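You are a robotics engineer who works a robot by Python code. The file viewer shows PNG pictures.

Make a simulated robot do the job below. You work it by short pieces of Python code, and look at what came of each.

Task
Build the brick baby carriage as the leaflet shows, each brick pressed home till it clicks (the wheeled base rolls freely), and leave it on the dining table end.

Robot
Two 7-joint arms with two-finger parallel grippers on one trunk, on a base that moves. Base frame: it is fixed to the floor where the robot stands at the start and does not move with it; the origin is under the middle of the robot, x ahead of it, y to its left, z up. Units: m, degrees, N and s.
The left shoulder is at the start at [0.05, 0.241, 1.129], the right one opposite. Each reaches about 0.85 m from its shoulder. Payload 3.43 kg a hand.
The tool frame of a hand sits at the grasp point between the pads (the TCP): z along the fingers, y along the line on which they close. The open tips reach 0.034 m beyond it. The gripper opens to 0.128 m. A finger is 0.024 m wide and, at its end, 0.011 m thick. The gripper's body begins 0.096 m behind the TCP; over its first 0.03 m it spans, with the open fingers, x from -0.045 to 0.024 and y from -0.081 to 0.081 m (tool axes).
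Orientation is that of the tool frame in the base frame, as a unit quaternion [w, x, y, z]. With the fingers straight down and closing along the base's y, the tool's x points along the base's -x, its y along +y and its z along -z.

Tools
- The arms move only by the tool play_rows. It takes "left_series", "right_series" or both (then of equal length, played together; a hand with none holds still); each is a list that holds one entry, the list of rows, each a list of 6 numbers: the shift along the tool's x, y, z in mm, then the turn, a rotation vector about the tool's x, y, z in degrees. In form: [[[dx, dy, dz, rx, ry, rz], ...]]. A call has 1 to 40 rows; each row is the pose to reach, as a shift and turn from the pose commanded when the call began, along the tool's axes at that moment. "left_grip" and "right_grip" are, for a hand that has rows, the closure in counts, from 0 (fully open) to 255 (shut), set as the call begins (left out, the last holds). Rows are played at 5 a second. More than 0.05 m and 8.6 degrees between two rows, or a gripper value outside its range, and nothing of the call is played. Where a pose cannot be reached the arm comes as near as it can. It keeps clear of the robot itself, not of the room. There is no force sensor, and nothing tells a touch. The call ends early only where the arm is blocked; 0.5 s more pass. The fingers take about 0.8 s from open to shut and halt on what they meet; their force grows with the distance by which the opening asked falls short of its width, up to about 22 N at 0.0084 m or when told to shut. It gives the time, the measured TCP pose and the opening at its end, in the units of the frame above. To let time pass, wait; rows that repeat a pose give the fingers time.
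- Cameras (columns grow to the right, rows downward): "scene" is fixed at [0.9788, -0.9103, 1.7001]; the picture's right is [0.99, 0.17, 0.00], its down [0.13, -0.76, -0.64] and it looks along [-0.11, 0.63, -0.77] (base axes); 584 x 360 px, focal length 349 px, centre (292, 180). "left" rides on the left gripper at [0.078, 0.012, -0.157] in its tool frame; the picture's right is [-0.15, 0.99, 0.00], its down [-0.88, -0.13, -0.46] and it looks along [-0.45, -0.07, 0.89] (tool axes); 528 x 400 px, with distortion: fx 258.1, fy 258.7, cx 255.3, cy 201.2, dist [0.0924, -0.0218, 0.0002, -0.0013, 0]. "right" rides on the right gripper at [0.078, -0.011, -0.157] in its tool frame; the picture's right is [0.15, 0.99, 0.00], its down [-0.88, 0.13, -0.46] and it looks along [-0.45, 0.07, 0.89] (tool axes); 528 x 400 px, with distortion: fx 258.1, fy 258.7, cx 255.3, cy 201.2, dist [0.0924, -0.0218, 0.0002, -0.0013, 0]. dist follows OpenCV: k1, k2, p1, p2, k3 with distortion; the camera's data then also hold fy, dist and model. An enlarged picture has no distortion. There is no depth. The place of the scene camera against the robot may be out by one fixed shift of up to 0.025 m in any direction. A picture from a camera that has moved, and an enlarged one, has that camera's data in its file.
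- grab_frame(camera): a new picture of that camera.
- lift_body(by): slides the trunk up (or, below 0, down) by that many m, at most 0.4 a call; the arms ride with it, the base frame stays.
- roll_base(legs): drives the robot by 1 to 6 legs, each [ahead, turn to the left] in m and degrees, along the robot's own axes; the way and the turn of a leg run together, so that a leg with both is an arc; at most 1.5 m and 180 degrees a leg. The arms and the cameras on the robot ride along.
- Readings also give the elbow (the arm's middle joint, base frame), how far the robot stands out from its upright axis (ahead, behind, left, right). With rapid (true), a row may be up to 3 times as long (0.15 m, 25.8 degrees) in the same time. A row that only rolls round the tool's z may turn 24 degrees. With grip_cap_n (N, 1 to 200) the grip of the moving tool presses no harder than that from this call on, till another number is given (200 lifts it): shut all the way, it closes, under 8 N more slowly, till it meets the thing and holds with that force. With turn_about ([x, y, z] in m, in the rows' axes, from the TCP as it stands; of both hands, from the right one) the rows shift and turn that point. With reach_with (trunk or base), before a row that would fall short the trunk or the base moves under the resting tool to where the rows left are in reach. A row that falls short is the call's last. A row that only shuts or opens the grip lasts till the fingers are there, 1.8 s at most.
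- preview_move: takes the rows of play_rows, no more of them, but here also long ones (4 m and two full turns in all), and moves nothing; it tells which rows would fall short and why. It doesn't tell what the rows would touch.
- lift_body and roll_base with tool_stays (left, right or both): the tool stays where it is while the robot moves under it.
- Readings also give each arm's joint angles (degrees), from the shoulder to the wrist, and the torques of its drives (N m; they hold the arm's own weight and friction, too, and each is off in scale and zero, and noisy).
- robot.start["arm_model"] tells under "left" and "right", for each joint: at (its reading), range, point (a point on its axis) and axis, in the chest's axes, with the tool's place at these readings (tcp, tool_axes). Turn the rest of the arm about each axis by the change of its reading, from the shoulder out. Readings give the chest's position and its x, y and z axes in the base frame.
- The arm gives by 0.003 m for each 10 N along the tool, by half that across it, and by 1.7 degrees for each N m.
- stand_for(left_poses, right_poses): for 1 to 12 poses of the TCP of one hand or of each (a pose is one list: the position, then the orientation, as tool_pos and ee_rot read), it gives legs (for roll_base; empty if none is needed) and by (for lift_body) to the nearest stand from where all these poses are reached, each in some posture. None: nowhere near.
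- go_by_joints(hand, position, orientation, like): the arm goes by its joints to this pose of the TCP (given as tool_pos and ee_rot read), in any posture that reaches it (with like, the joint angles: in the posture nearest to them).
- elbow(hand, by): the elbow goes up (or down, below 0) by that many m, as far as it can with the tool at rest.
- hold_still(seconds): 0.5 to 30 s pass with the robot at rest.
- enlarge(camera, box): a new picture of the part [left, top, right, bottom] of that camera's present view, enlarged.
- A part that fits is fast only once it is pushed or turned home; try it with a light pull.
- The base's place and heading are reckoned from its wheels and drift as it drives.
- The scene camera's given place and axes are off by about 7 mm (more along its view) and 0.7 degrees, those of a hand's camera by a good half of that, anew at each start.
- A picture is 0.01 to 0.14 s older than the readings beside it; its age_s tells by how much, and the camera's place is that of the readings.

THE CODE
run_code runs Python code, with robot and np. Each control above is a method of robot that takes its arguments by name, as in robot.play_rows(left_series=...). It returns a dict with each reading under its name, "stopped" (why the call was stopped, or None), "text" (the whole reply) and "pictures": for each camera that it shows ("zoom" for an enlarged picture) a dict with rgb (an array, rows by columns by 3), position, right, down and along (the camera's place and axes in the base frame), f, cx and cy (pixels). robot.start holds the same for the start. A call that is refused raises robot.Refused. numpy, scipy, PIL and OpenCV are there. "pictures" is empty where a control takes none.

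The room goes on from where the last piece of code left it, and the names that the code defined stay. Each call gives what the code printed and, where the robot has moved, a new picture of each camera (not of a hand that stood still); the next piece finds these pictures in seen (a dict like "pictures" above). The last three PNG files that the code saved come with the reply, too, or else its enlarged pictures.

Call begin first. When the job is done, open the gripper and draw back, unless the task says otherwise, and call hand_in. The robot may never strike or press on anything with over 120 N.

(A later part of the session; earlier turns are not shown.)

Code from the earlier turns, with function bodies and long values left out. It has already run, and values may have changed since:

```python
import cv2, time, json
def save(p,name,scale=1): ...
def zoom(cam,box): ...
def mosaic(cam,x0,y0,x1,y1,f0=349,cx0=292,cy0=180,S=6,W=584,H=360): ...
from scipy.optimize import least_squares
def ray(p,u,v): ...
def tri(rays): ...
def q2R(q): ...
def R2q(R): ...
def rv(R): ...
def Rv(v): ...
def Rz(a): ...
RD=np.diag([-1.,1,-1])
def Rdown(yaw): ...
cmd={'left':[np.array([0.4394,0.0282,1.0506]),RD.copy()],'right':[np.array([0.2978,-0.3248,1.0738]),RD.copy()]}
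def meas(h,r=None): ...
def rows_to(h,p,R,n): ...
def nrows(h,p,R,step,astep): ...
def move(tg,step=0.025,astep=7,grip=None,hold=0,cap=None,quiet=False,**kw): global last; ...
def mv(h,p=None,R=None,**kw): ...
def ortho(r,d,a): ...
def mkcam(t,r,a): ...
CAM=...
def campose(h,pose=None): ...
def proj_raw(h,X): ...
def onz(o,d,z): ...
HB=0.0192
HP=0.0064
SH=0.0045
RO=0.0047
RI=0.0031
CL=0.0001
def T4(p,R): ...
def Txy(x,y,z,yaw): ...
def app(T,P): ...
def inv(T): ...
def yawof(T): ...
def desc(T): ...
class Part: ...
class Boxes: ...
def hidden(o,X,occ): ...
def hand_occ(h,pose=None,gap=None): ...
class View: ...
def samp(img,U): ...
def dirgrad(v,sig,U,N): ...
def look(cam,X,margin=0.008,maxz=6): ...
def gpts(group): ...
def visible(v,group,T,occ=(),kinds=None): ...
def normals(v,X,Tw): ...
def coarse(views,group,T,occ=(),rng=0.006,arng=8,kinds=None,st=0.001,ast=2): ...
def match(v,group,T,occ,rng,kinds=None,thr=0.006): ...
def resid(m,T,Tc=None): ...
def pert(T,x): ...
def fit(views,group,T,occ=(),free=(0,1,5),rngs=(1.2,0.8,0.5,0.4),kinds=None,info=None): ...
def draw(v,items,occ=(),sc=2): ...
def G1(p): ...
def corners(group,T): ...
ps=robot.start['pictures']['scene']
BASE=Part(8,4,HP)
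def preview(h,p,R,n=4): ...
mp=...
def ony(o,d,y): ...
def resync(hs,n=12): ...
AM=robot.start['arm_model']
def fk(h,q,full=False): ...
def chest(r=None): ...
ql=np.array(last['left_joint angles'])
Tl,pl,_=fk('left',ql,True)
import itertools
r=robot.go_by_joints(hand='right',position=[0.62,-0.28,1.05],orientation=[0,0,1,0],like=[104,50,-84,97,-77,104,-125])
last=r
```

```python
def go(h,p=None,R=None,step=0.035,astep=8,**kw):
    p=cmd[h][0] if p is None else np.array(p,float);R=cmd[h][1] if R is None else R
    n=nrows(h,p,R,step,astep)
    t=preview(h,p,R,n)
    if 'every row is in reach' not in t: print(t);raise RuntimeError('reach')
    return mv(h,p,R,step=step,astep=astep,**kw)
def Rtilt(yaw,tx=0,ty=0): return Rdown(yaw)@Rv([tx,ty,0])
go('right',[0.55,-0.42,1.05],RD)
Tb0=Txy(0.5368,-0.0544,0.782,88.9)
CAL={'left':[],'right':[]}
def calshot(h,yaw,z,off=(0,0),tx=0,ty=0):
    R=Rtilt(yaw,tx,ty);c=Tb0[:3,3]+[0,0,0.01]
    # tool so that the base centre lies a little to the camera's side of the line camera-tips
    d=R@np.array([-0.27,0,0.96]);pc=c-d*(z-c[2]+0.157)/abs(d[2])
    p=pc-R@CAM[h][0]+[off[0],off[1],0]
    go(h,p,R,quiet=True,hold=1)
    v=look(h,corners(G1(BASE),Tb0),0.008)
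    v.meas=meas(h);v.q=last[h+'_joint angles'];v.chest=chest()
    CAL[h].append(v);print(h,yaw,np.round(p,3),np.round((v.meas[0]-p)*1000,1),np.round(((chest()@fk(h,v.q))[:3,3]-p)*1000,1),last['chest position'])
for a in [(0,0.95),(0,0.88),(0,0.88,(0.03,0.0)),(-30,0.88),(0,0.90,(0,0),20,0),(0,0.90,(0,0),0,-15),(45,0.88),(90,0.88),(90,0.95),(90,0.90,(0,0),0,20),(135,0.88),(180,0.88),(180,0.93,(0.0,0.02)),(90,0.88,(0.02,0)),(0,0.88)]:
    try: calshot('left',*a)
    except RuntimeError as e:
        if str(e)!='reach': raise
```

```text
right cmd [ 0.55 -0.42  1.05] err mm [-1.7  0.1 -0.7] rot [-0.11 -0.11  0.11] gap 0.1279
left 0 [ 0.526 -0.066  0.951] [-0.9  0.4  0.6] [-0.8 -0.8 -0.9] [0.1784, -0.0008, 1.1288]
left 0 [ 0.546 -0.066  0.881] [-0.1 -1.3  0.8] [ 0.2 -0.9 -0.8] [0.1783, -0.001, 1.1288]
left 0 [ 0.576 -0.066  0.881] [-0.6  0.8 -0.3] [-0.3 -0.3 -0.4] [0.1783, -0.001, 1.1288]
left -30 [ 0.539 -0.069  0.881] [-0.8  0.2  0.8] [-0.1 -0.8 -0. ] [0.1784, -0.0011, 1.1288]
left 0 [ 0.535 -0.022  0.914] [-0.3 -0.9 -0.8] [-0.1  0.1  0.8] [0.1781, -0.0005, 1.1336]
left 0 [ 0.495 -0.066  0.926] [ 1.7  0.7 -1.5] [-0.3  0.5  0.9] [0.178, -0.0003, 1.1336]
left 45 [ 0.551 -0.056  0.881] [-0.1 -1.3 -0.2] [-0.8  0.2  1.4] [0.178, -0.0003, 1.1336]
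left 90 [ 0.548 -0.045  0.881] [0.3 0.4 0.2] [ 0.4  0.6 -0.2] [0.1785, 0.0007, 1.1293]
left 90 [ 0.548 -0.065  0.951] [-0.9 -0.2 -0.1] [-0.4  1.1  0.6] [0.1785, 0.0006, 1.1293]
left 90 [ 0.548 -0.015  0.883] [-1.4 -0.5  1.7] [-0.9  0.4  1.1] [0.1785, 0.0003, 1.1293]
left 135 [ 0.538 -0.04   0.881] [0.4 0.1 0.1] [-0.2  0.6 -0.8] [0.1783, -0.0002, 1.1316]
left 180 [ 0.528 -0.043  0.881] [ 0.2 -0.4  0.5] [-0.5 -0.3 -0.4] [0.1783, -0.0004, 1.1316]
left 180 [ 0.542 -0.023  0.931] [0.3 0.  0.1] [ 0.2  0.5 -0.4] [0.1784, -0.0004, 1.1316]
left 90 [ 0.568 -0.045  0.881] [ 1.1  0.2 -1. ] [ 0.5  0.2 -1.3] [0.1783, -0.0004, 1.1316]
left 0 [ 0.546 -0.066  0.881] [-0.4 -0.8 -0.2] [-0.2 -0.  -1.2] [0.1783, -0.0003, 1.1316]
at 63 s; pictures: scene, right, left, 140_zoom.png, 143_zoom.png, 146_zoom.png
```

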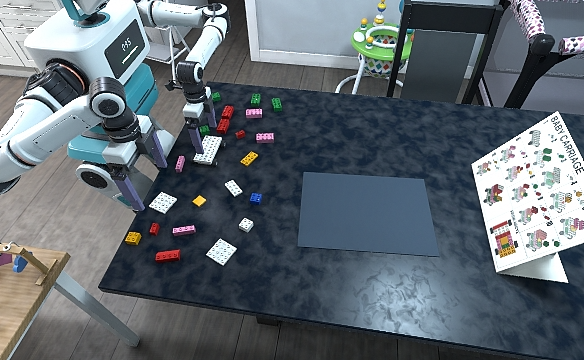

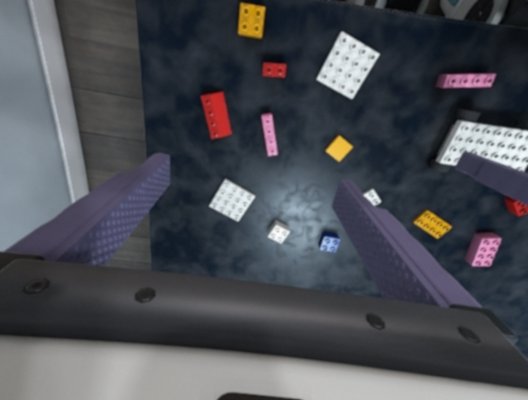

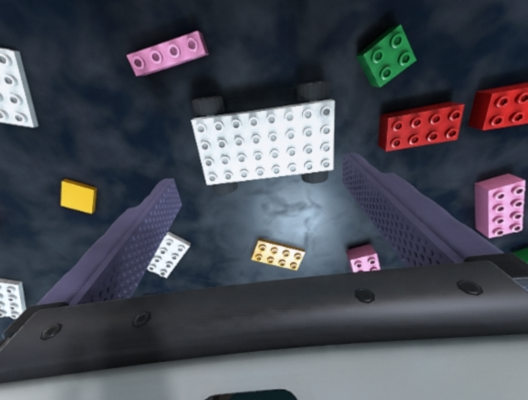

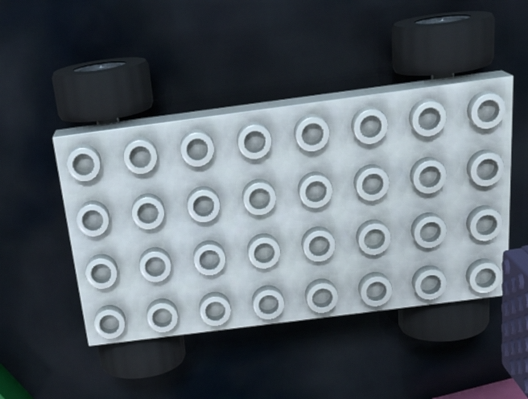

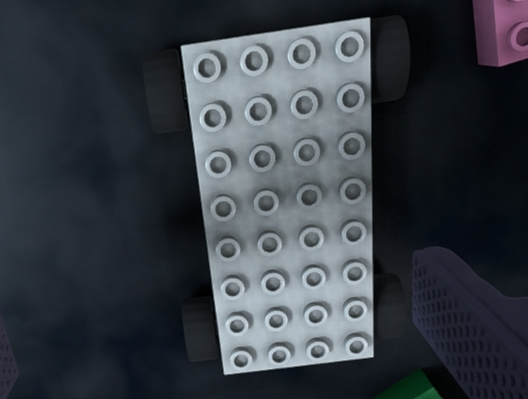

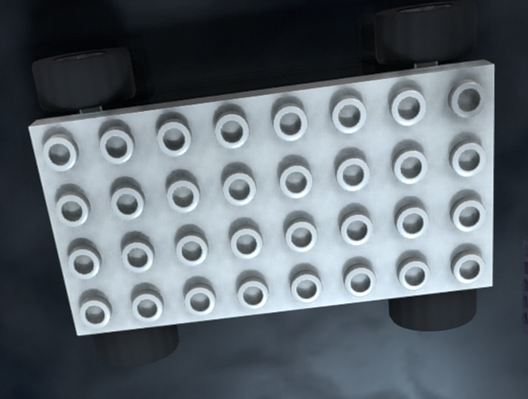

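```python
go('left',[0.56,0.0,1.0],RD,quiet=True);go('left',[0.56,0.33,1.03],RD,quiet=True)
go('right',[0.55,-0.1,1.0],RD,quiet=True)
for a in [(0,0.95),(0,0.88),(0,0.88,(0.03,0.0)),(30,0.88),(0,0.90,(0,0),-20,0),(0,0.90,(0,0),0,-15),(-45,0.88),(-90,0.88),(-90,0.95),(-90,0.90,(0,0),0,20),(-135,0.88),(-180,0.88),(-180,0.93,(0.0,-0.02)),(-90,0.88,(0.02,0)),(0,0.88)]:
    try: calshot('right',*a)
    except RuntimeError as e:
        if str(e)!='reach': raise
BASE=Part(8,4,0.0096);KB=[0,3,4]
Tb0=Txy(0.5368,-0.0544,0.782,88.9)
for h in CAL:
    for v in CAL[h]:
        T=coarse([v],G1(BASE),Tb0,rng=0.007,arng=2,kinds=KB)
        T,q=fit([v],G1(BASE),T,free=(0,1,2,5),kinds=KB,rngs=(2,1.5,1.2,0.8))
        inf={};T,q=fit([v],G1(BASE),T,free=range(6),kinds=KB,info=inf);v.T=T;v.m=inf['ms'][0]
        print(h,desc(T),q)
save(draw(CAL['left'][4],[(G1(BASE),CAL['left'][4].T)]),'a.png')
```

```text
right 0 [ 0.526 -0.043  0.95 ] [ 1.  -0.1 -1. ] [ 1.4 -1.5 -0.4] [0.1785, -0.0018, 1.1284]
right 0 [ 0.546 -0.043  0.88 ] [ 0.2  1.3 -1.5] [ 1.  -0.8 -0.4] [0.1784, -0.0016, 1.1284]
right 0 [ 0.576 -0.043  0.88 ] [0.  0.1 0.6] [ 0.1 -1.3  0.1] [0.1783, -0.0016, 1.1284]
right 30 [ 0.539 -0.04   0.88 ] [ 0.1 -0.8 -1.3] [0.2 0.7 0.2] [0.1782, -0.0007, 1.1336]
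right 0 [ 0.535 -0.086  0.913] [ 0.6 -0.3  0.8] [ 0.2 -0.7  1.2] [0.178, -0.0011, 1.1336]
right 0 [ 0.495 -0.043  0.925] [-0.1 -0.5  1.2] [ 1.1 -0.6  0.6] [0.179, -0.0006, 1.1323]
right -45 [ 0.551 -0.053  0.88 ] [ 1.5 -0.9 -0.2] [ 1.7 -0.6  0.3] [0.1789, -0.0008, 1.1324]
right -90 [ 0.548 -0.063  0.88 ] [0.4 1.1 0.2] [ 0.9 -0.1  0.5] [0.1784, -0.0002, 1.1269]
right -90 [ 0.548 -0.044  0.95 ] [ 0.9 -0.6 -0.4] [ 0.9 -1.4 -0.7] [0.1796, -0.002, 1.1303]
right -90 [ 0.548 -0.094  0.882] [ 0.9 -0.2 -0.3] [ 1.9 -1.8 -1.4] [0.1795, -0.0016, 1.1303]
right -135 [ 0.539 -0.069  0.88 ] [ 0.8 -1.6  0.5] [1.7 0.7 1. ] [0.1789, 0.0004, 1.1305]
right -180 [ 0.528 -0.066  0.88 ] [ 0.8 -0.3  0.5] [ 0.9 -0.4 -0.4] [0.1786, -0.0009, 1.1281]
right -180 [ 0.542 -0.086  0.93 ] [ 1.3 -0.2 -0. ] [ 1.6 -0.9 -0.4] [0.1786, -0.0008, 1.1281]
right -90 [ 0.568 -0.063  0.88 ] [ 1.5 -0.1  0. ] [ 0.4 -0.2  0.4] [0.1778, -0.001, 1.134]
right 0 [ 0.546 -0.043  0.88 ] [ 0.8 -0.5 -0.3] [-0.3  0.7 -0.2] [0.1779, 0.0005, 1.1355]
left p [535.68 -54.7  784.15] yaw 88.77 tilt [ 0.18 -0.2 ] inl 0.65 of 1342, mad 0.156
left p [534.8  -54.51 783.96] yaw 88.86 tilt [ 0.07 -0.29] inl 0.65 of 1342, mad 0.159
left p [534.89 -55.15 783.61] yaw 88.83 tilt [-0.18 -0.2 ] inl 0.74 of 1342, mad 0.132
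left p [535.64 -55.22 783.38] yaw 88.89 tilt [-0.03 -0.05] inl 0.65 of 1342, mad 0.146
left p [535.07 -54.13 781.77] yaw 88.84 tilt [-0.18  0.11] inl 0.70 of 1342, mad 0.145
left p [533.14 -55.65 783.75] yaw 88.77 tilt [ 0.39 -0.02] inl 0.64 of 1325, mad 0.154
left p [533.73 -55.76 784.23] yaw 88.90 tilt [-0.16 -0.08] inl 0.61 of 1338, mad 0.158
left p [532.14 -56.73 784.26] yaw 88.92 tilt [ 0.37 -0.19] inl 0.71 of 1342, mad 0.137
left p [532.38 -57.11 783.72] yaw 88.82 tilt [ 0.43 -0.07] inl 0.68 of 1342, mad 0.144
left p [533.58 -55.67 782.8 ] yaw 88.82 tilt [0.26 0.19] inl 0.67 of 1342, mad 0.147
left p [532.7  -59.19 783.84] yaw 88.55 tilt [ 0.75 -0.01] inl 0.64 of 1342, mad 0.142
left p [534.82 -59.   783.3 ] yaw 89.02 tilt [ 0.29 -0.22] inl 0.77 of 1327, mad 0.133
left p [534.63 -59.66 783.21] yaw 89.02 tilt [0.24 0.13] inl 0.79 of 1299, mad 0.135
left p [532.21 -57.58 785.03] yaw 89.22 tilt [0.3  0.02] inl 0.70 of 1342, mad 0.138
left p [535.02 -54.56 783.93] yaw 88.91 tilt [ 0.11 -0.06] inl 0.65 of 1342, mad 0.161
right p [532.65 -56.25 785.03] yaw 88.50 tilt [-0.24  0.15] inl 0.46 of 1342, mad 0.140
right p [534.67 -57.27 787.1 ] yaw 88.63 tilt [-0.98 -0.56] inl 0.58 of 1327, mad 0.165
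right p [535.32 -56.61 786.58] yaw 88.61 tilt [-1.15 -0.55] inl 0.65 of 1342, mad 0.135
right p [534.69 -57.7  786.92] yaw 88.54 tilt [-0.41 -1.17] inl 0.54 of 1342, mad 0.170
right p [533.71 -59.36 784.68] yaw 87.82 tilt [-0.46  0.39] inl 0.39 of 1342, mad 0.164
right p [533.07 -57.24 786.4 ] yaw 88.89 tilt [-0.2 -0.2] inl 0.48 of 1326, mad 0.196
right p [533.81 -56.67 785.25] yaw 88.75 tilt [ 0.33 -3.2 ] inl 0.38 of 1328, mad 0.232
right p [534.47 -57.55 787.03] yaw 89.07 tilt [-0.59  0.64] inl 0.59 of 1342, mad 0.164
right p [535.82 -58.06 788.1 ] yaw 88.78 tilt [-0.5  -0.01] inl 0.58 of 1342, mad 0.170
right p [532.71 -59.65 785.31] yaw 88.76 tilt [3.16 3.26] inl 0.44 of 1342, mad 0.204
right p [533.21 -56.78 786.67] yaw 88.95 tilt [0.95 0.76] inl 0.56 of 1340, mad 0.153
right p [533.5  -56.66 785.96] yaw 88.86 tilt [1.47 0.82] inl 0.66 of 1342, mad 0.136
right p [532.58 -57.07 785.93] yaw 88.89 tilt [1.2 0.6] inl 0.68 of 1322, mad 0.142
right p [533.5  -56.85 786.59] yaw 88.22 tilt [ 0.6  -2.48] inl 0.40 of 1342, mad 0.232
right p [532.7  -58.01 784.02] yaw 88.70 tilt [-0.42  0.2 ] inl 0.42 of 1329, mad 0.146
at 92 s; pictures: scene, right, left, a.png
```

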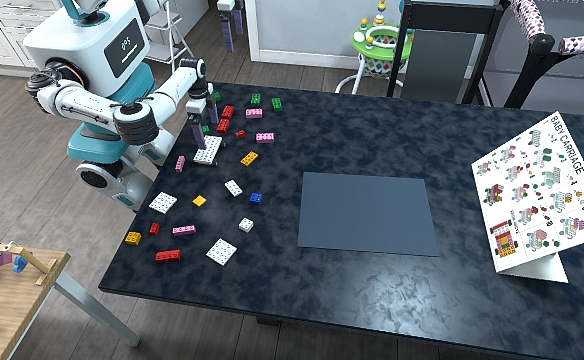

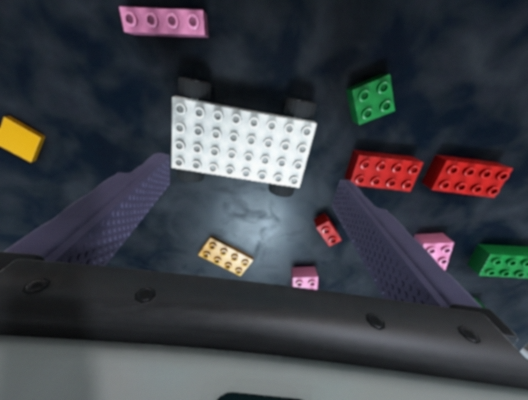

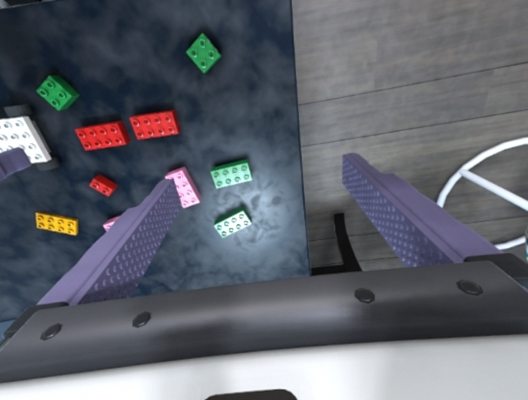

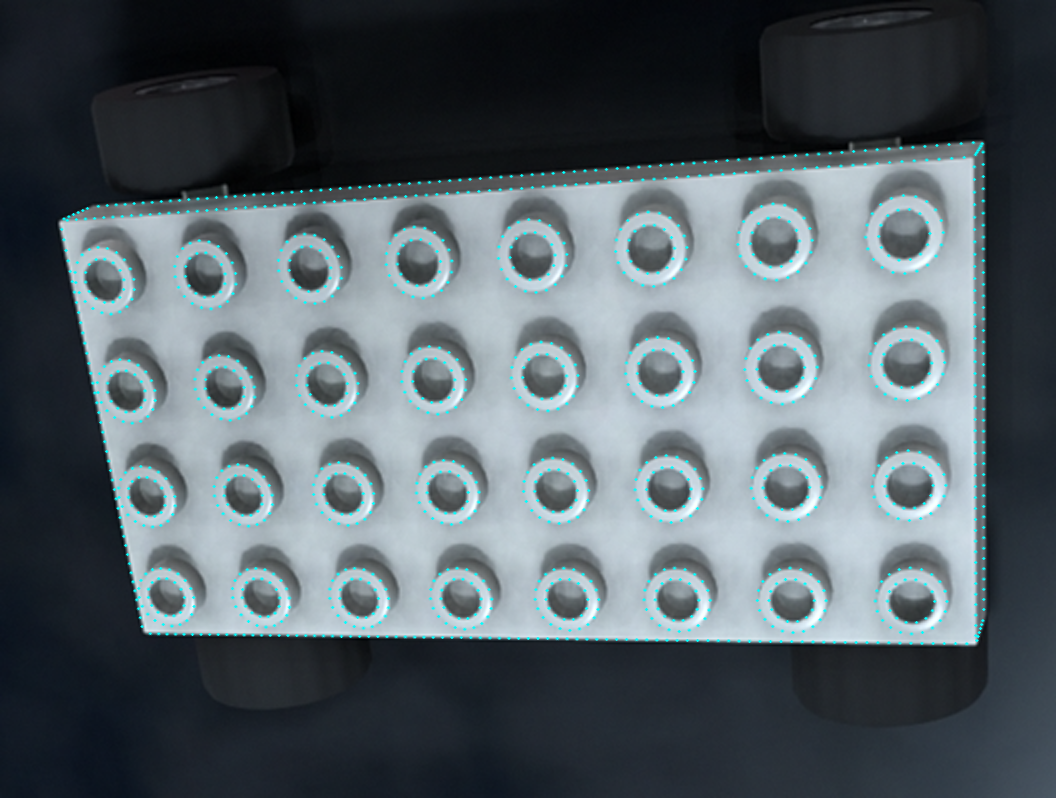

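```python
def shape_delta(m,part):
    P=m['P'];K=m['K'];D=np.zeros((len(P),3,4))
    j=np.linalg.norm(P[:,None,:2]-part.studs[None],axis=-1).argmin(1);rad=P[:,:2]-part.studs[j];rad/=np.linalg.norm(rad,axis=1,keepdims=True)
    D[K==3,:2,0]=rad[K==3];D[K==4,:2,1]=rad[K==4];D[K>=3,2,2]=1
    e=K<3;D[e,0,3]=-np.sign(P[e,0])*(abs(abs(P[e,0])-part.a)<1e-6);D[e,1,3]=-np.sign(P[e,1])*(abs(abs(P[e,1])-part.b)<1e-6)
    return D*1e-3
def shapefit(vs):
    Ds=[shape_delta(v.m,BASE) for v in vs]
    def f(x):
        out=[]
        for i,v in enumerate(vs):
            m=dict(v.m);m['P']=m['P']+Ds[i]@x[:4];out.append(resid(m,pert(v.T,x[4+6*i:10+6*i])))
        return np.concatenate(out)
    s=least_squares(f,np.zeros(4+6*len(vs)),loss='cauchy',f_scale=0.12,max_nfev=15)
    return s.x[:4]
for it in range(3):
    d=shapefit(CAL['left'][1:14:2]);RO+=d[0]*1e-3;RI+=d[1]*1e-3;SH+=d[2]*1e-3;CL+=d[3]*1e-3;BASE.build();print(RO,RI,SH,CL)
    for v in CAL['left'][1:14:2]:
        inf={};v.T,q=fit([v],G1(BASE),v.T,free=range(6),kinds=KB,info=inf,rngs=(0.6,0.4));v.m=inf['ms'][0]
    print(q)
v=CAL['right'][6];save(draw(v,[(G1(BASE),v.T)]),'a.png')
v=CAL['left'][5];save(draw(v,[(G1(BASE),v.T)],sc=4)[400:1200,600:1700],'b.png')
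```

```text
0.004577656571243466 0.002920412086529662 0.0039049195427393714 0.00010818416459437031
inl 0.96 of 1342, mad 0.056
0.004575466364292894 0.002921803688728849 0.0039005335284248584 0.00010873558177201427
inl 0.96 of 1342, mad 0.055
0.004575501764295256 0.002921421791986112 0.0039014302260746234 0.00010879963582086079
inl 0.96 of 1342, mad 0.056
at 92 s; pictures: a.png, b.png
```

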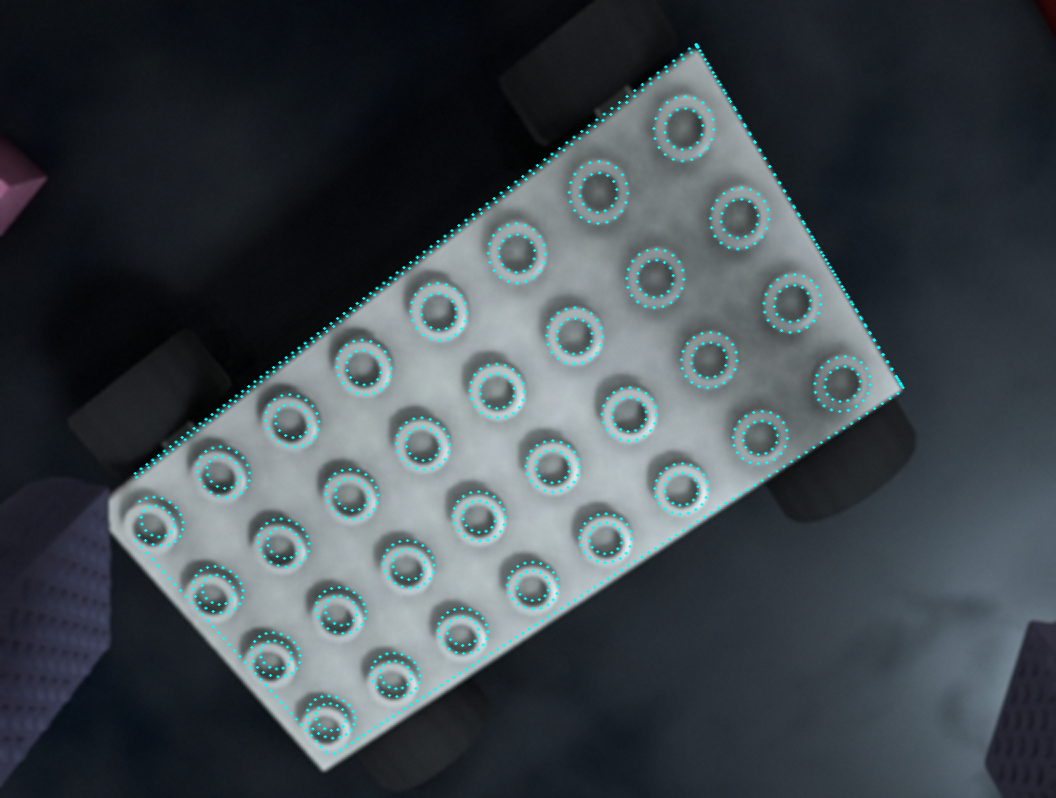

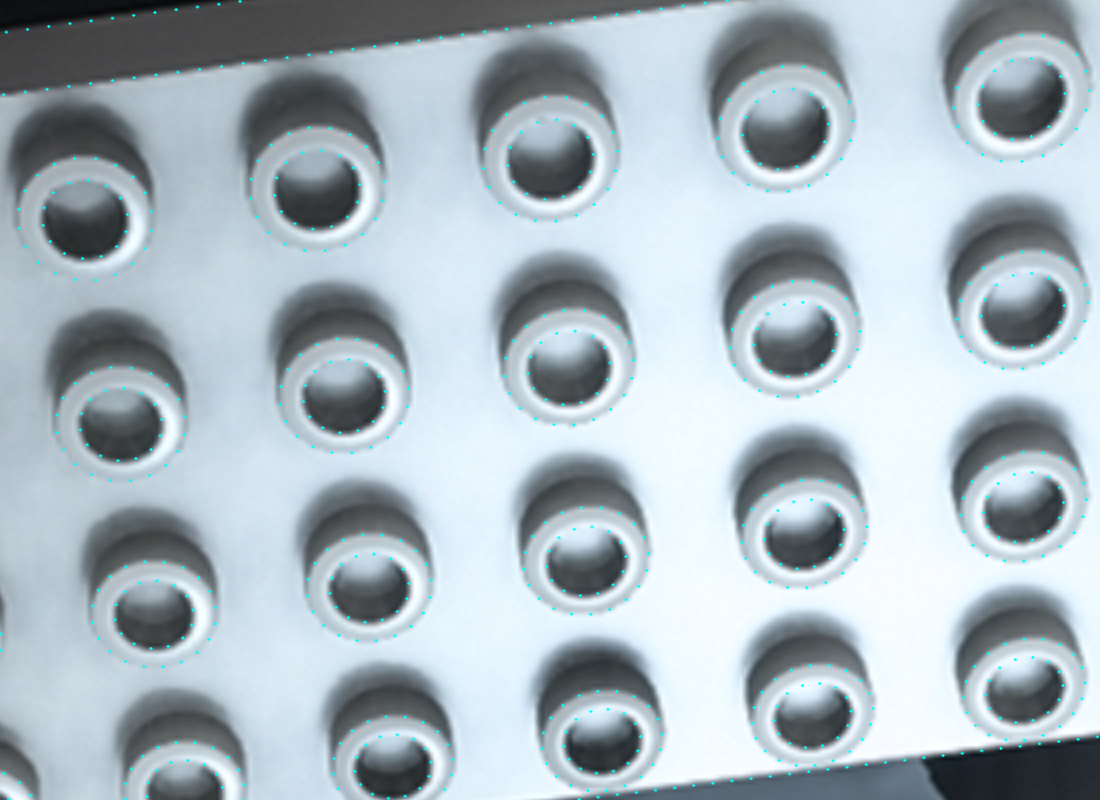

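```python
def inl(q): return float(q.split()[1])
for h in CAL:
    for v in CAL[h]:
        best=(-1,)
        for z in ([0.7835] if h=='left' else [0.786,0.789]):
            T=coarse([v],G1(BASE),Txy(0.534,-0.057,z,88.8),rng=0.005,arng=0,kinds=KB,st=0.0007)
            T,q=fit([v],G1(BASE),T,free=(0,1,2,5),kinds=KB,rngs=(1.5,1.2,0.8))
            inf={};T,q=fit([v],G1(BASE),T,free=range(6),kinds=KB,info=inf,rngs=(1,0.6,0.4,0.4))
            if inl(q)>best[0]: best=(inl(q),T,inf['ms'][0],q)
        _,v.T,v.m,q=best
        v.Tco=inv(v.Tc())@v.T
        if h=='right':print(h,desc(v.T),q)
def handeye(toolfn,verbose=True):
    C0={h:T4(*CAM[h]) for h in CAL}
    def un(x): return {'left':pert(C0['left'],x[:6]),'right':pert(C0['right'],x[6:12])},pert(Txy(0.534,-0.057,0.785,88.8),x[12:18])
    def f(x):
        C,Tb=un(x);out=[]
        for h in CAL:
            for v in CAL[h]:
                T=toolfn(h,v)@C[h]@v.Tco
                out.append(np.r_[(T[:3,3]-Tb[:3,3])*1000/0.4,rv(T[:3,:3]@Tb[:3,:3].T)/[0.2,0.2,0.1]])
        return np.concatenate(out)
    s=least_squares(f,np.zeros(18),loss='soft_l1');r=f(s.x).reshape(-1,6)*[.4,.4,.4,.2,.2,.1]
    print('rms',np.sqrt((r**2).mean(0)));print(s.x[:6],s.x[6:12],desc(un(s.x)[1]))
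    if verbose: print(np.round(r,2))
    return un(s.x)
handeye(lambda h,v:T4(*v.meas),False);handeye(lambda h,v:v.chest@fk(h,v.q),False)
Cc,Tb=handeye(lambda h,v:T4(*v.tool))
```

```text
right p [535.06 -55.85 788.06] yaw 88.68 tilt [-0.47 -0.86] inl 0.95 of 1342, mad 0.060
right p [534.59 -57.34 787.42] yaw 88.67 tilt [-0.55 -0.73] inl 0.93 of 1326, mad 0.062
right p [535.3  -56.66 786.78] yaw 88.63 tilt [-0.76 -0.73] inl 0.97 of 1342, mad 0.059
right p [534.63 -57.67 787.23] yaw 88.46 tilt [ 0.09 -0.77] inl 0.88 of 1342, mad 0.076
right p [534.99 -57.96 785.82] yaw 88.18 tilt [-0.15 -0.96] inl 0.93 of 1342, mad 0.069
right p [533.1  -57.22 786.66] yaw 88.88 tilt [-0.04 -0.23] inl 0.75 of 1342, mad 0.089
right p [534.1  -57.35 787.27] yaw 88.59 tilt [-0.94 -0.01] inl 0.90 of 1321, mad 0.064
right p [534.45 -57.55 787.48] yaw 89.05 tilt [-0.61  0.2 ] inl 0.90 of 1342, mad 0.074
right p [535.84 -58.44 787.69] yaw 88.80 tilt [-0.6   0.18] inl 0.88 of 1342, mad 0.070
right p [533.59 -59.12 787.7 ] yaw 88.54 tilt [-0.21  0.64] inl 0.92 of 1342, mad 0.069
right p [533.36 -56.83 787.08] yaw 88.90 tilt [0.34 0.47] inl 0.90 of 1340, mad 0.073
right p [533.88 -56.55 787.04] yaw 88.75 tilt [0.63 0.43] inl 0.97 of 1342, mad 0.054
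right p [532.88 -56.99 786.83] yaw 88.83 tilt [0.54 0.47] inl 0.99 of 1322, mad 0.053
right p [533.79 -57.53 787.7 ] yaw 88.59 tilt [-0.35  0.26] inl 0.90 of 1342, mad 0.074
right p [534.93 -57.65 787.46] yaw 88.81 tilt [-0.34 -0.44] inl 0.93 of 1326, mad 0.068
rms [0.4623 0.6448 0.627  0.1431 0.1154 0.1387]
[ 0.7513 -1.6206  1.2111  0.111  -0.1923  0.0771] [-1.8234  2.0368  3.2885  0.4628  0.4996 -0.1326] p [534.89 -57.4  783.42] yaw 88.82 tilt [ 0.06 -0.03]
rms [0.509  0.6641 0.6638 0.1462 0.0903 0.1154]
[ 1.2015 -1.3871  3.6871  0.0758 -0.2147  0.2573] [-1.8235  2.1637  6.0615  0.4673  0.5252  0.0367] p [534.85 -57.45 780.65] yaw 88.67 tilt [ 0.04 -0.04]
rms [0.5246 0.4639 0.489  0.165  0.1722 0.157 ]
[ 1.1778 -1.4842  3.6732  0.09   -0.2285  0.1922] [-1.9454  2.8306  5.8249  0.5562  0.5112  0.0005] p [534.48 -57.04 780.87] yaw 88.71 tilt [ 0.11 -0.12]
[[ 1.2   0.07  0.43 -0.07  0.03 -0.14]
 [ 0.06  0.44  0.08  0.08 -0.05 -0.03]
 [ 0.22 -0.14 -0.53  0.09 -0.19 -0.05]
 [-0.17  0.06 -0.4   0.04  0.11  0.06]
 [ 0.27  0.01 -0.35  0.09 -0.19  0.12]
 [-0.51 -0.8   0.16 -0.04  0.2  -0.16]
 [ 0.58 -0.34  0.25 -0.01 -0.   -0.01]
 [-0.23  0.11  0.49 -0.06  0.12  0.02]
 [ 0.2   0.07 -0.1  -0.16  0.06 -0.07]
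 [ 1.24  0.09 -0.89  0.3  -0.02 -0.03]
 [-0.07 -0.76  0.04 -0.15  0.2  -0.31]
 [ 0.7   0.11 -0.16 -0.01 -0.07  0.17]
 [ 0.23 -0.34 -0.25  0.12 -0.05  0.06]
 [-0.11 -0.68  1.23 -0.23 -0.27  0.33]
 [ 0.27  0.37  0.07 -0.1  -0.01  0.04]
 [-0.32  0.92  0.64  0.17 -0.08 -0.03]
 [-0.17  0.11  0.19  0.03 -0.16 -0.05]
 [ 0.53  0.78 -0.21  0.03 -0.36 -0.08]
 [-0.31 -0.42 -0.   -0.09  0.13 -0.25]
 [-0.1   1.33 -1.08  0.27  0.2  -0.36]
 [-0.42 -0.28 -0.65 -0.44  0.36  0.03]
 [-0.3   0.18  0.03 -0.17 -0.29 -0.12]
 [ 0.38 -0.22  0.19  0.18 -0.16  0.34]
 [ 1.08 -0.49  0.21  0.19 -0.15  0.08]
 [-0.57  0.47  0.88 -0.26  0.23  0.02]
 [-0.64  0.13 -0.24  0.16  0.27  0.19]
 [-0.32  0.09 -0.29  0.01  0.02  0.04]
 [-0.87  0.14 -0.44 -0.03 -0.06  0.12]
 [-0.29 -0.21  0.61  0.11  0.11 -0.12]
 [ 0.17 -0.21  0.22 -0.25  0.06  0.1 ]]
at 92 s; pictures: none, as the robot has not moved
```

```python
for h in Cc: CAM[h]=[Cc[h][:3,3].copy(),Cc[h][:3,:3].copy()]
def aim(h,c,R,dist,dirn=(-0.27,0,0.96)):
    d=R@np.array(dirn);d/=np.linalg.norm(d);return np.array(c)-d*dist-R@CAM[h][0]
def lowest(p,R,gap=0.128):
    pts=[[x,y,0.034] for x in(-.012,.012) for y in(-gap/2-.011,gap/2+.011)]+[[x,y,z] for x in(-.08,.03) for y in(-.095,.095) for z in(-.096,-.16)]+[[.11,y,z] for y in(-.035,.035) for z in(-.13,-.19)]
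    return (np.array(pts)@R.T+p)[:,2].min()
def calshot2(h,R,dist):
    p=aim(h,Tb[:3,3]+[0,0,0.01],R,dist);lo=lowest(p,R);print(h,p,'lowest',lo)
    if lo<0.83: return
    try: go(h,p,R,quiet=True,hold=1)
    except RuntimeError as e:
        if str(e)!='reach': raise
        return
    v=look(h,corners(G1(BASE),Tb),0.008);v.meas=meas(h);v.q=last[h+'_joint angles'];v.chest=chest()
    T=coarse([v],G1(BASE),Tb,rng=0.004,arng=0,kinds=KB,st=0.0007)
    T,q=fit([v],G1(BASE),T,free=(0,1,2,5),kinds=KB,rngs=(1.5,1.2,0.8))
    v.T,q=fit([v],G1(BASE),T,free=range(6),kinds=KB,rngs=(1,0.6,0.4,0.4));v.Tco=inv(v.Tc())@v.T
    print('   ',desc(v.T),q,last[h+'_joint angles'])
    if inl(q)>0.7: CAL[h].append(v)
go('right',[0.55,-0.08,0.96],Rdown(0),quiet=True)
for R,d in[(Rtilt(0,-45,0),0.36),(Rtilt(-45,-30,30),0.34),(Rtilt(-90,0,45),0.30),(Rtilt(-90,0,65),0.32),(Rtilt(-45,-30,30),0.36),(Rtilt(0,0,-30),0.30)]: calshot2('right',R,d)
go('right',[0.55,-0.1,1.0],RD,quiet=True);go('right',[0.55,-0.42,1.03],RD,quiet=True)
go('left',[0.55,0.0,0.98],Rdown(0),quiet=True)
for R,d in[(Rtilt(0,45,0),0.36),(Rtilt(45,30,30),0.34),(Rtilt(90,0,45),0.30),(Rtilt(90,0,65),0.32),(Rtilt(45,30,30),0.36),(Rtilt(0,0,-30),0.30)]: calshot2('left',R,d)
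handeye(lambda h,v:T4(*v.meas),False)
Cc,Tb=handeye(lambda h,v:T4(*v.tool),False)
v=CAL['left'][-3];save(draw(v,[(G1(BASE),v.T)]),'a.png')
```

```text
right [ 0.513  -0.1887  0.9349] lowest 0.8578642095025678
    p [534.13 -55.65 780.7 ] yaw 88.94 tilt [ 0.28 -0.18] inl 0.88 of 1322, mad 0.079 [75.3, 83.3, -81.4, 127.0, -58.0, 57.8, -148.4]
right [ 0.5293 -0.1626  0.9324] lowest 0.8658416768076863
    p [534.45 -55.91 781.59] yaw 88.74 tilt [-0.26  0.02] inl 0.80 of 1334, mad 0.108 [77.5, 75.8, -83.1, 125.5, -63.9, 57.1, -95.6]
right [ 0.5433 -0.1503  0.8916] lowest 0.8590950623938347
    p [534.51 -56.51 781.95] yaw 88.77 tilt [0.3  0.05] inl 0.88 of 1338, mad 0.109 [73.5, 72.1, -87.6, 121.2, -64.9, 50.1, -56.3]
right [ 0.5433 -0.1943  0.8667] lowest 0.8347450095965064
    p [534.11 -56.76 782.07] yaw 88.81 tilt [0.37 0.23] inl 0.69 of 1319, mad 0.121 [55.7, 76.8, -83.7, 106.3, -29.9, 52.2, -101.6]
right [ 0.5255 -0.1728  0.9492] lowest 0.8826363396845801
    p [533.36 -55.3  781.74] yaw 88.73 tilt [ 0.14 -0.07] inl 0.82 of 1334, mad 0.102 [72.6, 77.9, -75.3, 126.1, -62.9, 60.3, -95.9]
right [ 0.4613 -0.0483  0.9071] lowest 0.8716235676256371
right hand would fall short: row 6, 7, 8, 9, 10 (row 6: joint 4 at its end (1 is at the shoulder); short by 0.011 m and 6.0 degrees; no clear posture reaches the last pose from here; it does with the base -0.1 m ahead and 0.0 to the left; it does with the tool turned by [-9.0, 11.0, -5.0] degrees about the base axes; with reach_with the robot looks for a place from which the rows are in reach)
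left [0.5161 0.0731 0.9349] lowest 0.8577897814856678
    p [535.53 -57.56 780.78] yaw 88.77 tilt [-0.03  0.04] inl 0.96 of 1322, mad 0.058 [64.4, 62.2, -71.7, 130.9, -81.1, 53.4, -119.9]
left [0.5322 0.0488 0.9306] lowest 0.8640008313143267
    p [533.85 -57.39 781.16] yaw 88.78 tilt [-0.27 -0.08] inl 0.94 of 1335, mad 0.054 [69.4, 54.7, -75.6, 126.7, -84.7, 55.3, -69.3]
left [0.5443 0.0377 0.8886] lowest 0.8560722289905955
    p [534.94 -58.48 781.96] yaw 88.77 tilt [-0.26 -0.04] inl 0.96 of 1338, mad 0.059 [63.9, 52.6, -78.4, 122.0, -87.5, 49.5, -29.9]
left [0.5443 0.0805 0.8634] lowest 0.8314276619828908
    p [535.87 -59.04 782.31] yaw 89.03 tilt [-0.27  0.1 ] inl 0.91 of 1319, mad 0.073 [41.7, 62.1, -67.9, 113.2, -53.9, 40.9, -77.4]
left [0.5284 0.059  0.9474] lowest 0.8807954941912205
    p [535.36 -59.32 780.82] yaw 88.78 tilt [-0.07  0.09] inl 0.94 of 1336, mad 0.052 [67.0, 56.7, -69.6, 128.6, -83.0, 59.0, -69.4]
left [ 0.4646 -0.0669  0.9076] lowest 0.872187806688786
left hand would fall short: row 10 (row 10: the arm would meet the robot's body; short by 0.017 m and 9.0 degrees; no clear posture reaches the last pose from here; it does with the base -0.1 m ahead and 0.0 to the left; it does with the tool turned by [-9.0, 11.0, -5.0] degrees about the base axes; with reach_with the robot looks for a place from which the rows are in reach)
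rms [0.4998 0.637  0.6377 0.1285 0.1342 0.1383]
[-0.3075 -0.3085 -1.325   0.0068  0.0261 -0.1745] [ 0.1096 -0.8951 -1.3608 -0.1107 -0.0187 -0.1676] p [534.86 -57.43 782.18] yaw 88.87 tilt [ 0.04 -0.03]
rms [0.6241 0.4981 0.4948 0.1651 0.1743 0.1434]
[ 0.0601 -0.501  -1.7059 -0.0116 -0.0201 -0.2876] [-0.0408 -0.179  -1.6483  0.0357 -0.0118 -0.2802] p [534.57 -57.07 782.58] yaw 88.99 tilt [ 0.08 -0.09]
at 118 s; pictures: scene, right, left, a.png
```

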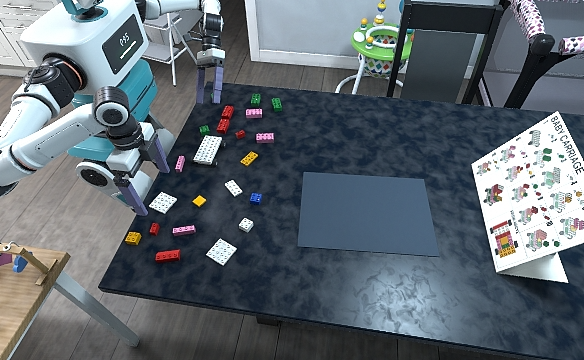

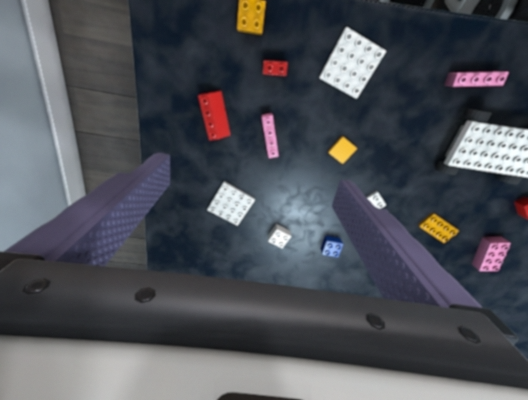

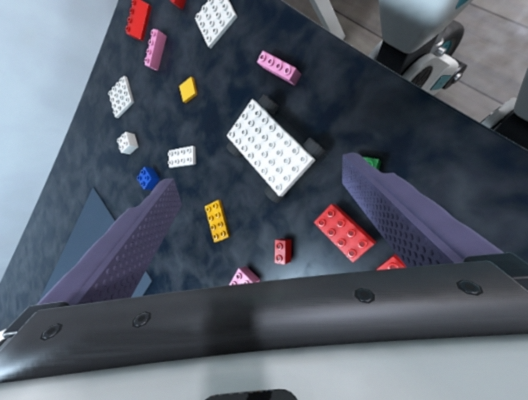

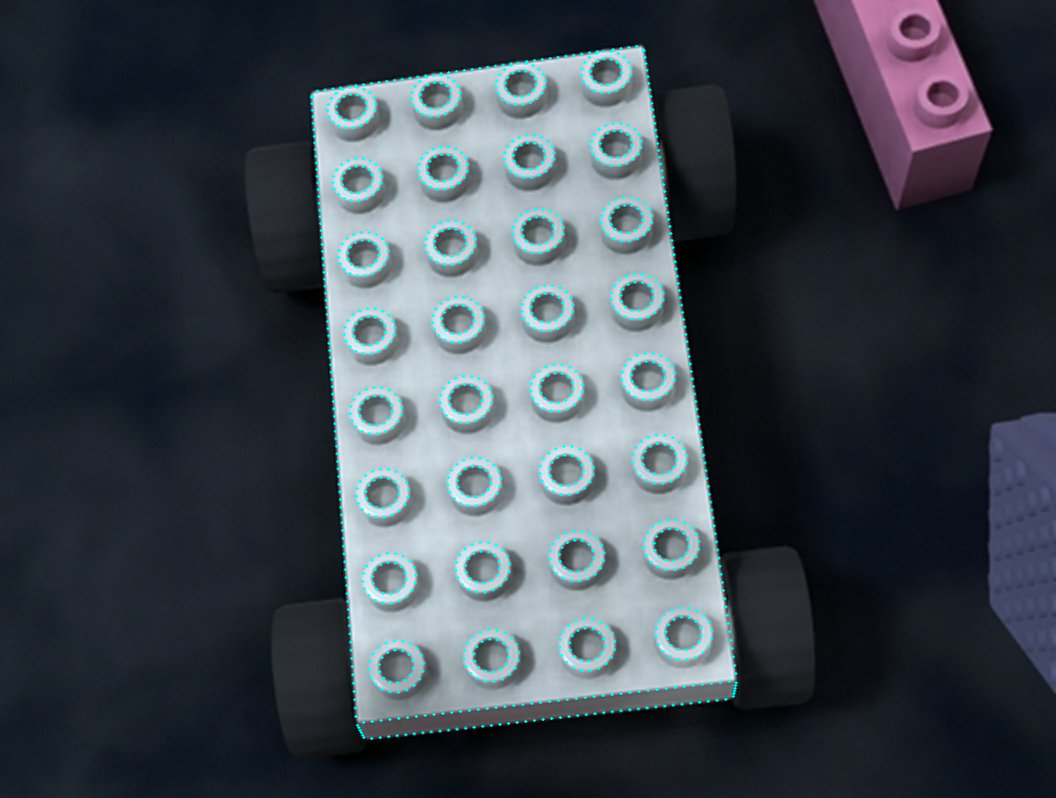

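```python
for h in Cc: CAM[h]=[Cc[h][:3,3].copy(),Cc[h][:3,:3].copy()]
print(CAM)
go('left',[0.56,0.1,0.98],Rdown(0),quiet=True)
types=dict(g22=(2,2,HB),g24=(2,4,HB),r24=(2,4,HB),p24=(2,4,HB),r12=(2,1,HB),yp=(2,4,HP),wp=(2,4,HP),p14=(4,1,HB),blue=(2,2,HB),w44=(4,4,HP),tile=(2,2,HP,'tile'),w22=(2,2,HB),y22=(2,2,HB),slope=(2,4,HB,'slope'))
PART={};POSE={}
for n in mp:
    if n=='base': continue
    PART[n]=Part(*types[n if n in types else n[:-1]])
    u,v=mp[n];p=onz(*ray(ps,115+u/6,85+v/6),0.76+PART[n].H+0.002)+[0.012,0.005,0]
    POSE[n]=Txy(p[0],p[1],0.76,0)
def survey(h,n,rng=0.014,arng=90):
    g=G1(PART[n]);T=POSE[n]
    v=look(h,T[:3,3]+[0,0,0.01],0.05)
    T=coarse([v],g,T,rng=rng,arng=arng,st=0.0015,ast=3);T=coarse([v],g,T,rng=0.002,arng=3,st=0.0005,ast=1)
    T,q=fit([v],g,T,free=(0,1,2,5));POSE[n]=T;print(n,desc(T),q);return draw(v,[(g,T)],sc=1)
def sheet(ims,cols=3,name='a.png'):
    ims=[cv2.resize(i,(528,400)) if i.shape[:2]!=(400,528) else i for i in ims]
    while len(ims)%cols: ims.append(np.zeros_like(ims[0]))
    save(np.vstack([np.hstack(ims[i:i+cols]) for i in range(0,len(ims),cols)]),name)
go('left',[0.68,0.14,0.95],Rdown(0),quiet=True)
ims=[survey('left',n) for n in['g24a','g24b','p24a','p24b','r12a','r24a','r24b','yp']]
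def tipview(h):
    p,R=cmd[h];g=last[h+'_finger_gap']/2;out=[]
    for sg in(-1,1):
        X=np.array([[x,sg*(g+t),0.034] for x in(-.012,.012) for t in(0,0.011)])@R.T+p
        v=look(h,X,0.01);im=v.rgb.copy()
        for u in v.proj(X): cv2.circle(im,(int(round(u[0])),int(round(u[1]))),3,(0,255,255),1)
        out.append(im)
    return out
sheet(ims);sheet(tipview('left')+tipview('right'),2,'b.png')
```

```text
{'left': [array([ 0.0791,  0.0093, -0.1544]), array([[-0.1449, -0.8783, -0.4556],
       [ 0.9894, -0.1283, -0.0673],
       [ 0.0006, -0.4605,  0.8876]])], 'right': [array([ 0.0759, -0.0089, -0.1532]), array([[ 0.1491, -0.8837, -0.4436],
       [ 0.9888,  0.137 ,  0.0593],
       [ 0.0083, -0.4475,  0.8942]])], 'scene': [array([ 0.9788, -0.9103,  1.7001]), array([[ 0.9852,  0.1317, -0.1098],
       [ 0.1714, -0.7567,  0.6309],
       [ 0.    , -0.6404, -0.7681]])]}
g24a p [636.09 275.81 759.97] yaw 5.95 tilt [0. 0.] inl 0.84 of 497, mad 0.073
g24b p [731.97 259.53 760.24] yaw 21.18 tilt [0. 0.] inl 0.91 of 266, mad 0.082
p24a p [649.43 187.93 760.3 ] yaw -76.99 tilt [0. 0.] inl 0.82 of 498, mad 0.072
p24b p [725.86  50.42 759.77] yaw -78.21 tilt [0. 0.] inl 0.91 of 497, mad 0.067
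r12a p [626.35  55.82 759.1 ] yaw 43.27 tilt [0. 0.] inl 0.90 of 197, mad 0.063
r24a p [546.32  91.81 759.82] yaw 1.23 tilt [0. 0.] inl 0.89 of 340, mad 0.075
r24b p [540.39 175.78 759.07] yaw 0.43 tilt [0. 0.] inl 0.92 of 148, mad 0.078
yp p [689.77 -59.93 759.2 ] yaw -24.93 tilt [0. 0.] inl 0.99 of 473, mad 0.068
at 121 s; pictures: scene, left, a.png, b.png
```

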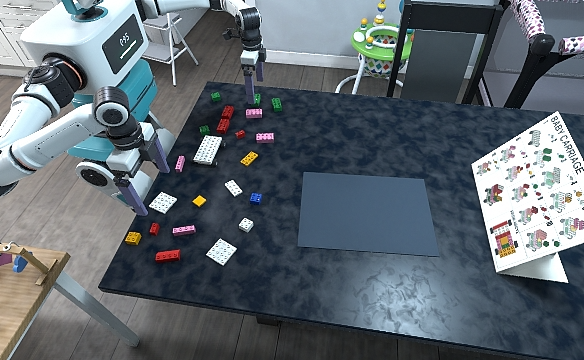

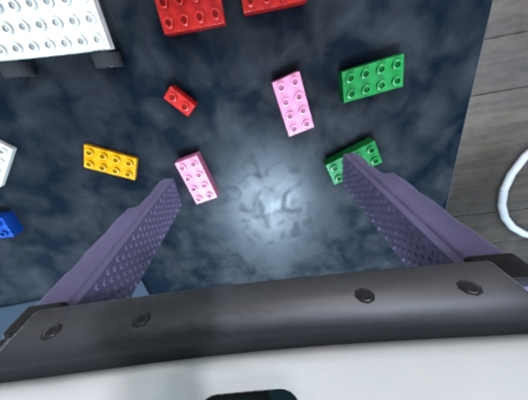

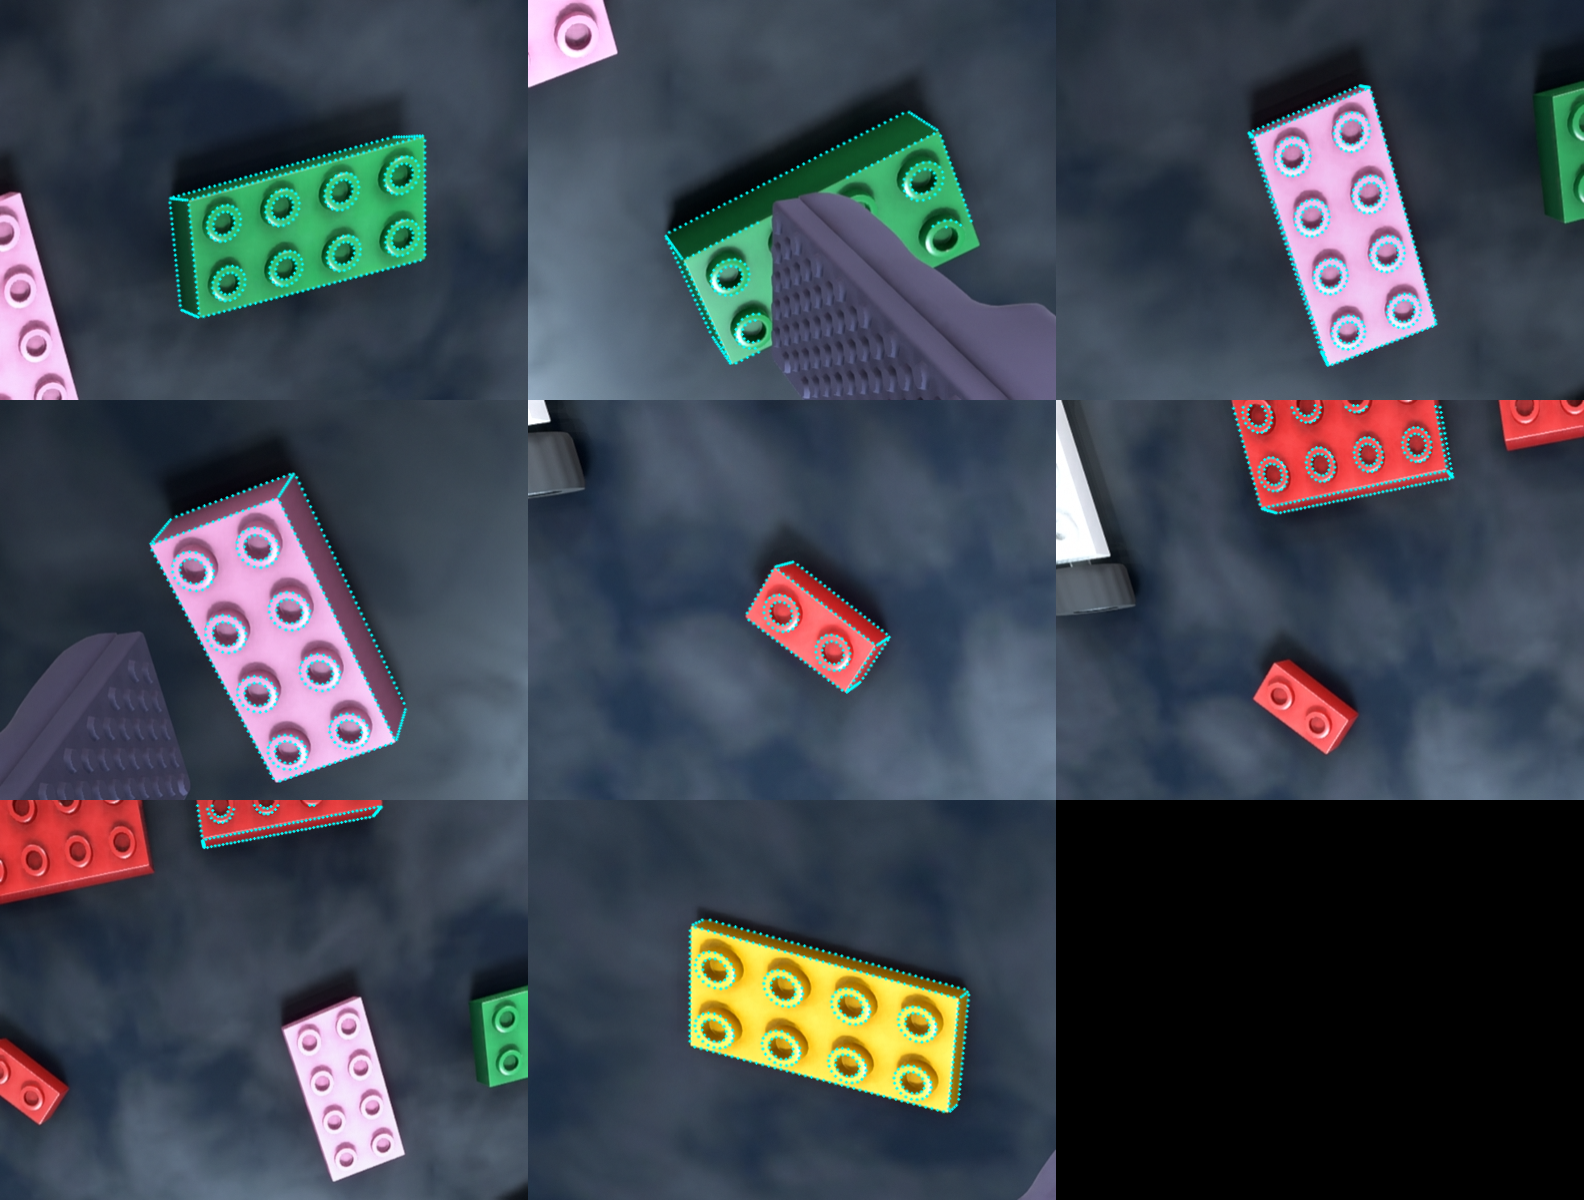

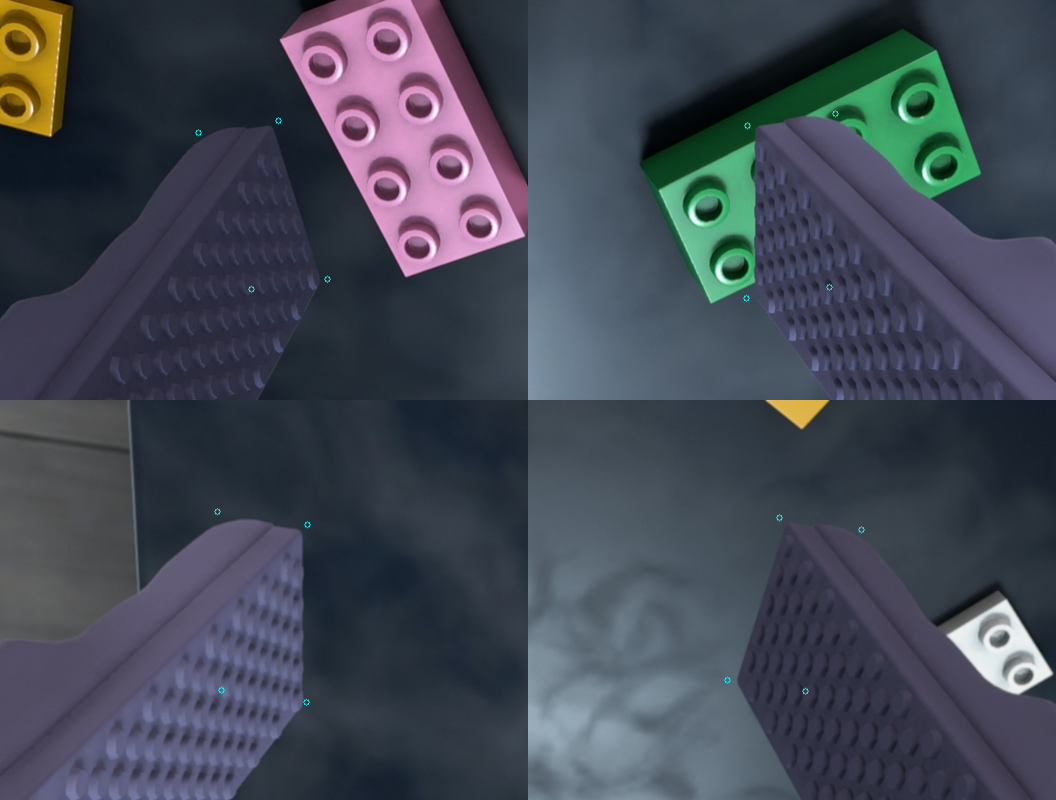

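```python
ZT=0.7598
go('left',[0.55,0.17,0.97],Rdown(0),quiet=True)
ims=[survey('left',n) for n in['g22a','g22b','r24a','r24b']]
go('left',[0.55,0.28,1.0],Rdown(0),quiet=True)
go('right',[0.52,-0.42,0.97],RD,quiet=True)
ims+=[survey('right',n) for n in['y22','r12b','p14b','w44a']]+[survey('right','slope',arng=180)]
go('right',[0.70,-0.38,0.97],RD,quiet=True)
ims+=[survey('right',n) for n in['w44b','w22']]
go('right',[0.67,-0.25,0.97],RD,quiet=True)
ims+=[survey('right',n) for n in['wp','blue','tile']]
go('right',[0.52,-0.17,0.97],RD,quiet=True)
ims+=[survey('right',n) for n in['p14a']]
go('right',[0.55,-0.35,1.0],RD,quiet=True)
sheet(ims,4)
```

```text
g22a p [480.96  55.03 760.1 ] yaw -59.65 tilt [0. 0.] inl 0.95 of 298, mad 0.054
g22b p [459.51 271.89 760.5 ] yaw -57.40 tilt [0. 0.] inl 0.88 of 298, mad 0.051
r24a p [545.79  91.38 760.03] yaw 1.21 tilt [0. 0.] inl 0.91 of 497, mad 0.038
r24b p [539.96 175.75 760.42] yaw 0.29 tilt [0. 0.] inl 0.85 of 466, mad 0.073
y22 p [ 419.42 -446.04  761.39] yaw 1.25 tilt [0. 0.] inl 0.87 of 299, mad 0.073
r12b p [ 470.2  -405.62  761.17] yaw -85.12 tilt [0. 0.] inl 0.87 of 198, mad 0.086
p14b p [ 563.16 -395.37  758.89] yaw 19.27 tilt [0. 0.] inl 0.93 of 330, mad 0.053
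w44a p [ 451.96 -300.06  760.38] yaw 72.93 tilt [0. 0.] inl 0.97 of 808, mad 0.070
slope p [ 546.17 -483.61  760.01] yaw -71.90 tilt [0. 0.] inl 0.83 of 315, mad 0.072
w44b p [ 697.81 -445.3   760.92] yaw -22.92 tilt [0. 0.] inl 0.96 of 808, mad 0.065
w22 p [ 749.42 -346.22  758.48] yaw -21.12 tilt [0. 0.] inl 0.81 of 298, mad 0.055
wp p [ 667.87 -202.16  760.22] yaw 46.42 tilt [0. 0.] inl 0.94 of 451, mad 0.040
blue p [ 757.71 -239.84  756.51] yaw -1.78 tilt [0. 0.] inl 0.70 of 299, mad 0.112
tile p [ 571.21 -273.48  762.83] yaw -27.99 tilt [0. 0.] inl 0.94 of 139, mad 0.039
p14a p [ 447.72 -130.    760.49] yaw -82.18 tilt [0. 0.] inl 0.69 of 330, mad 0.122
at 130 s; pictures: scene, right, left
```

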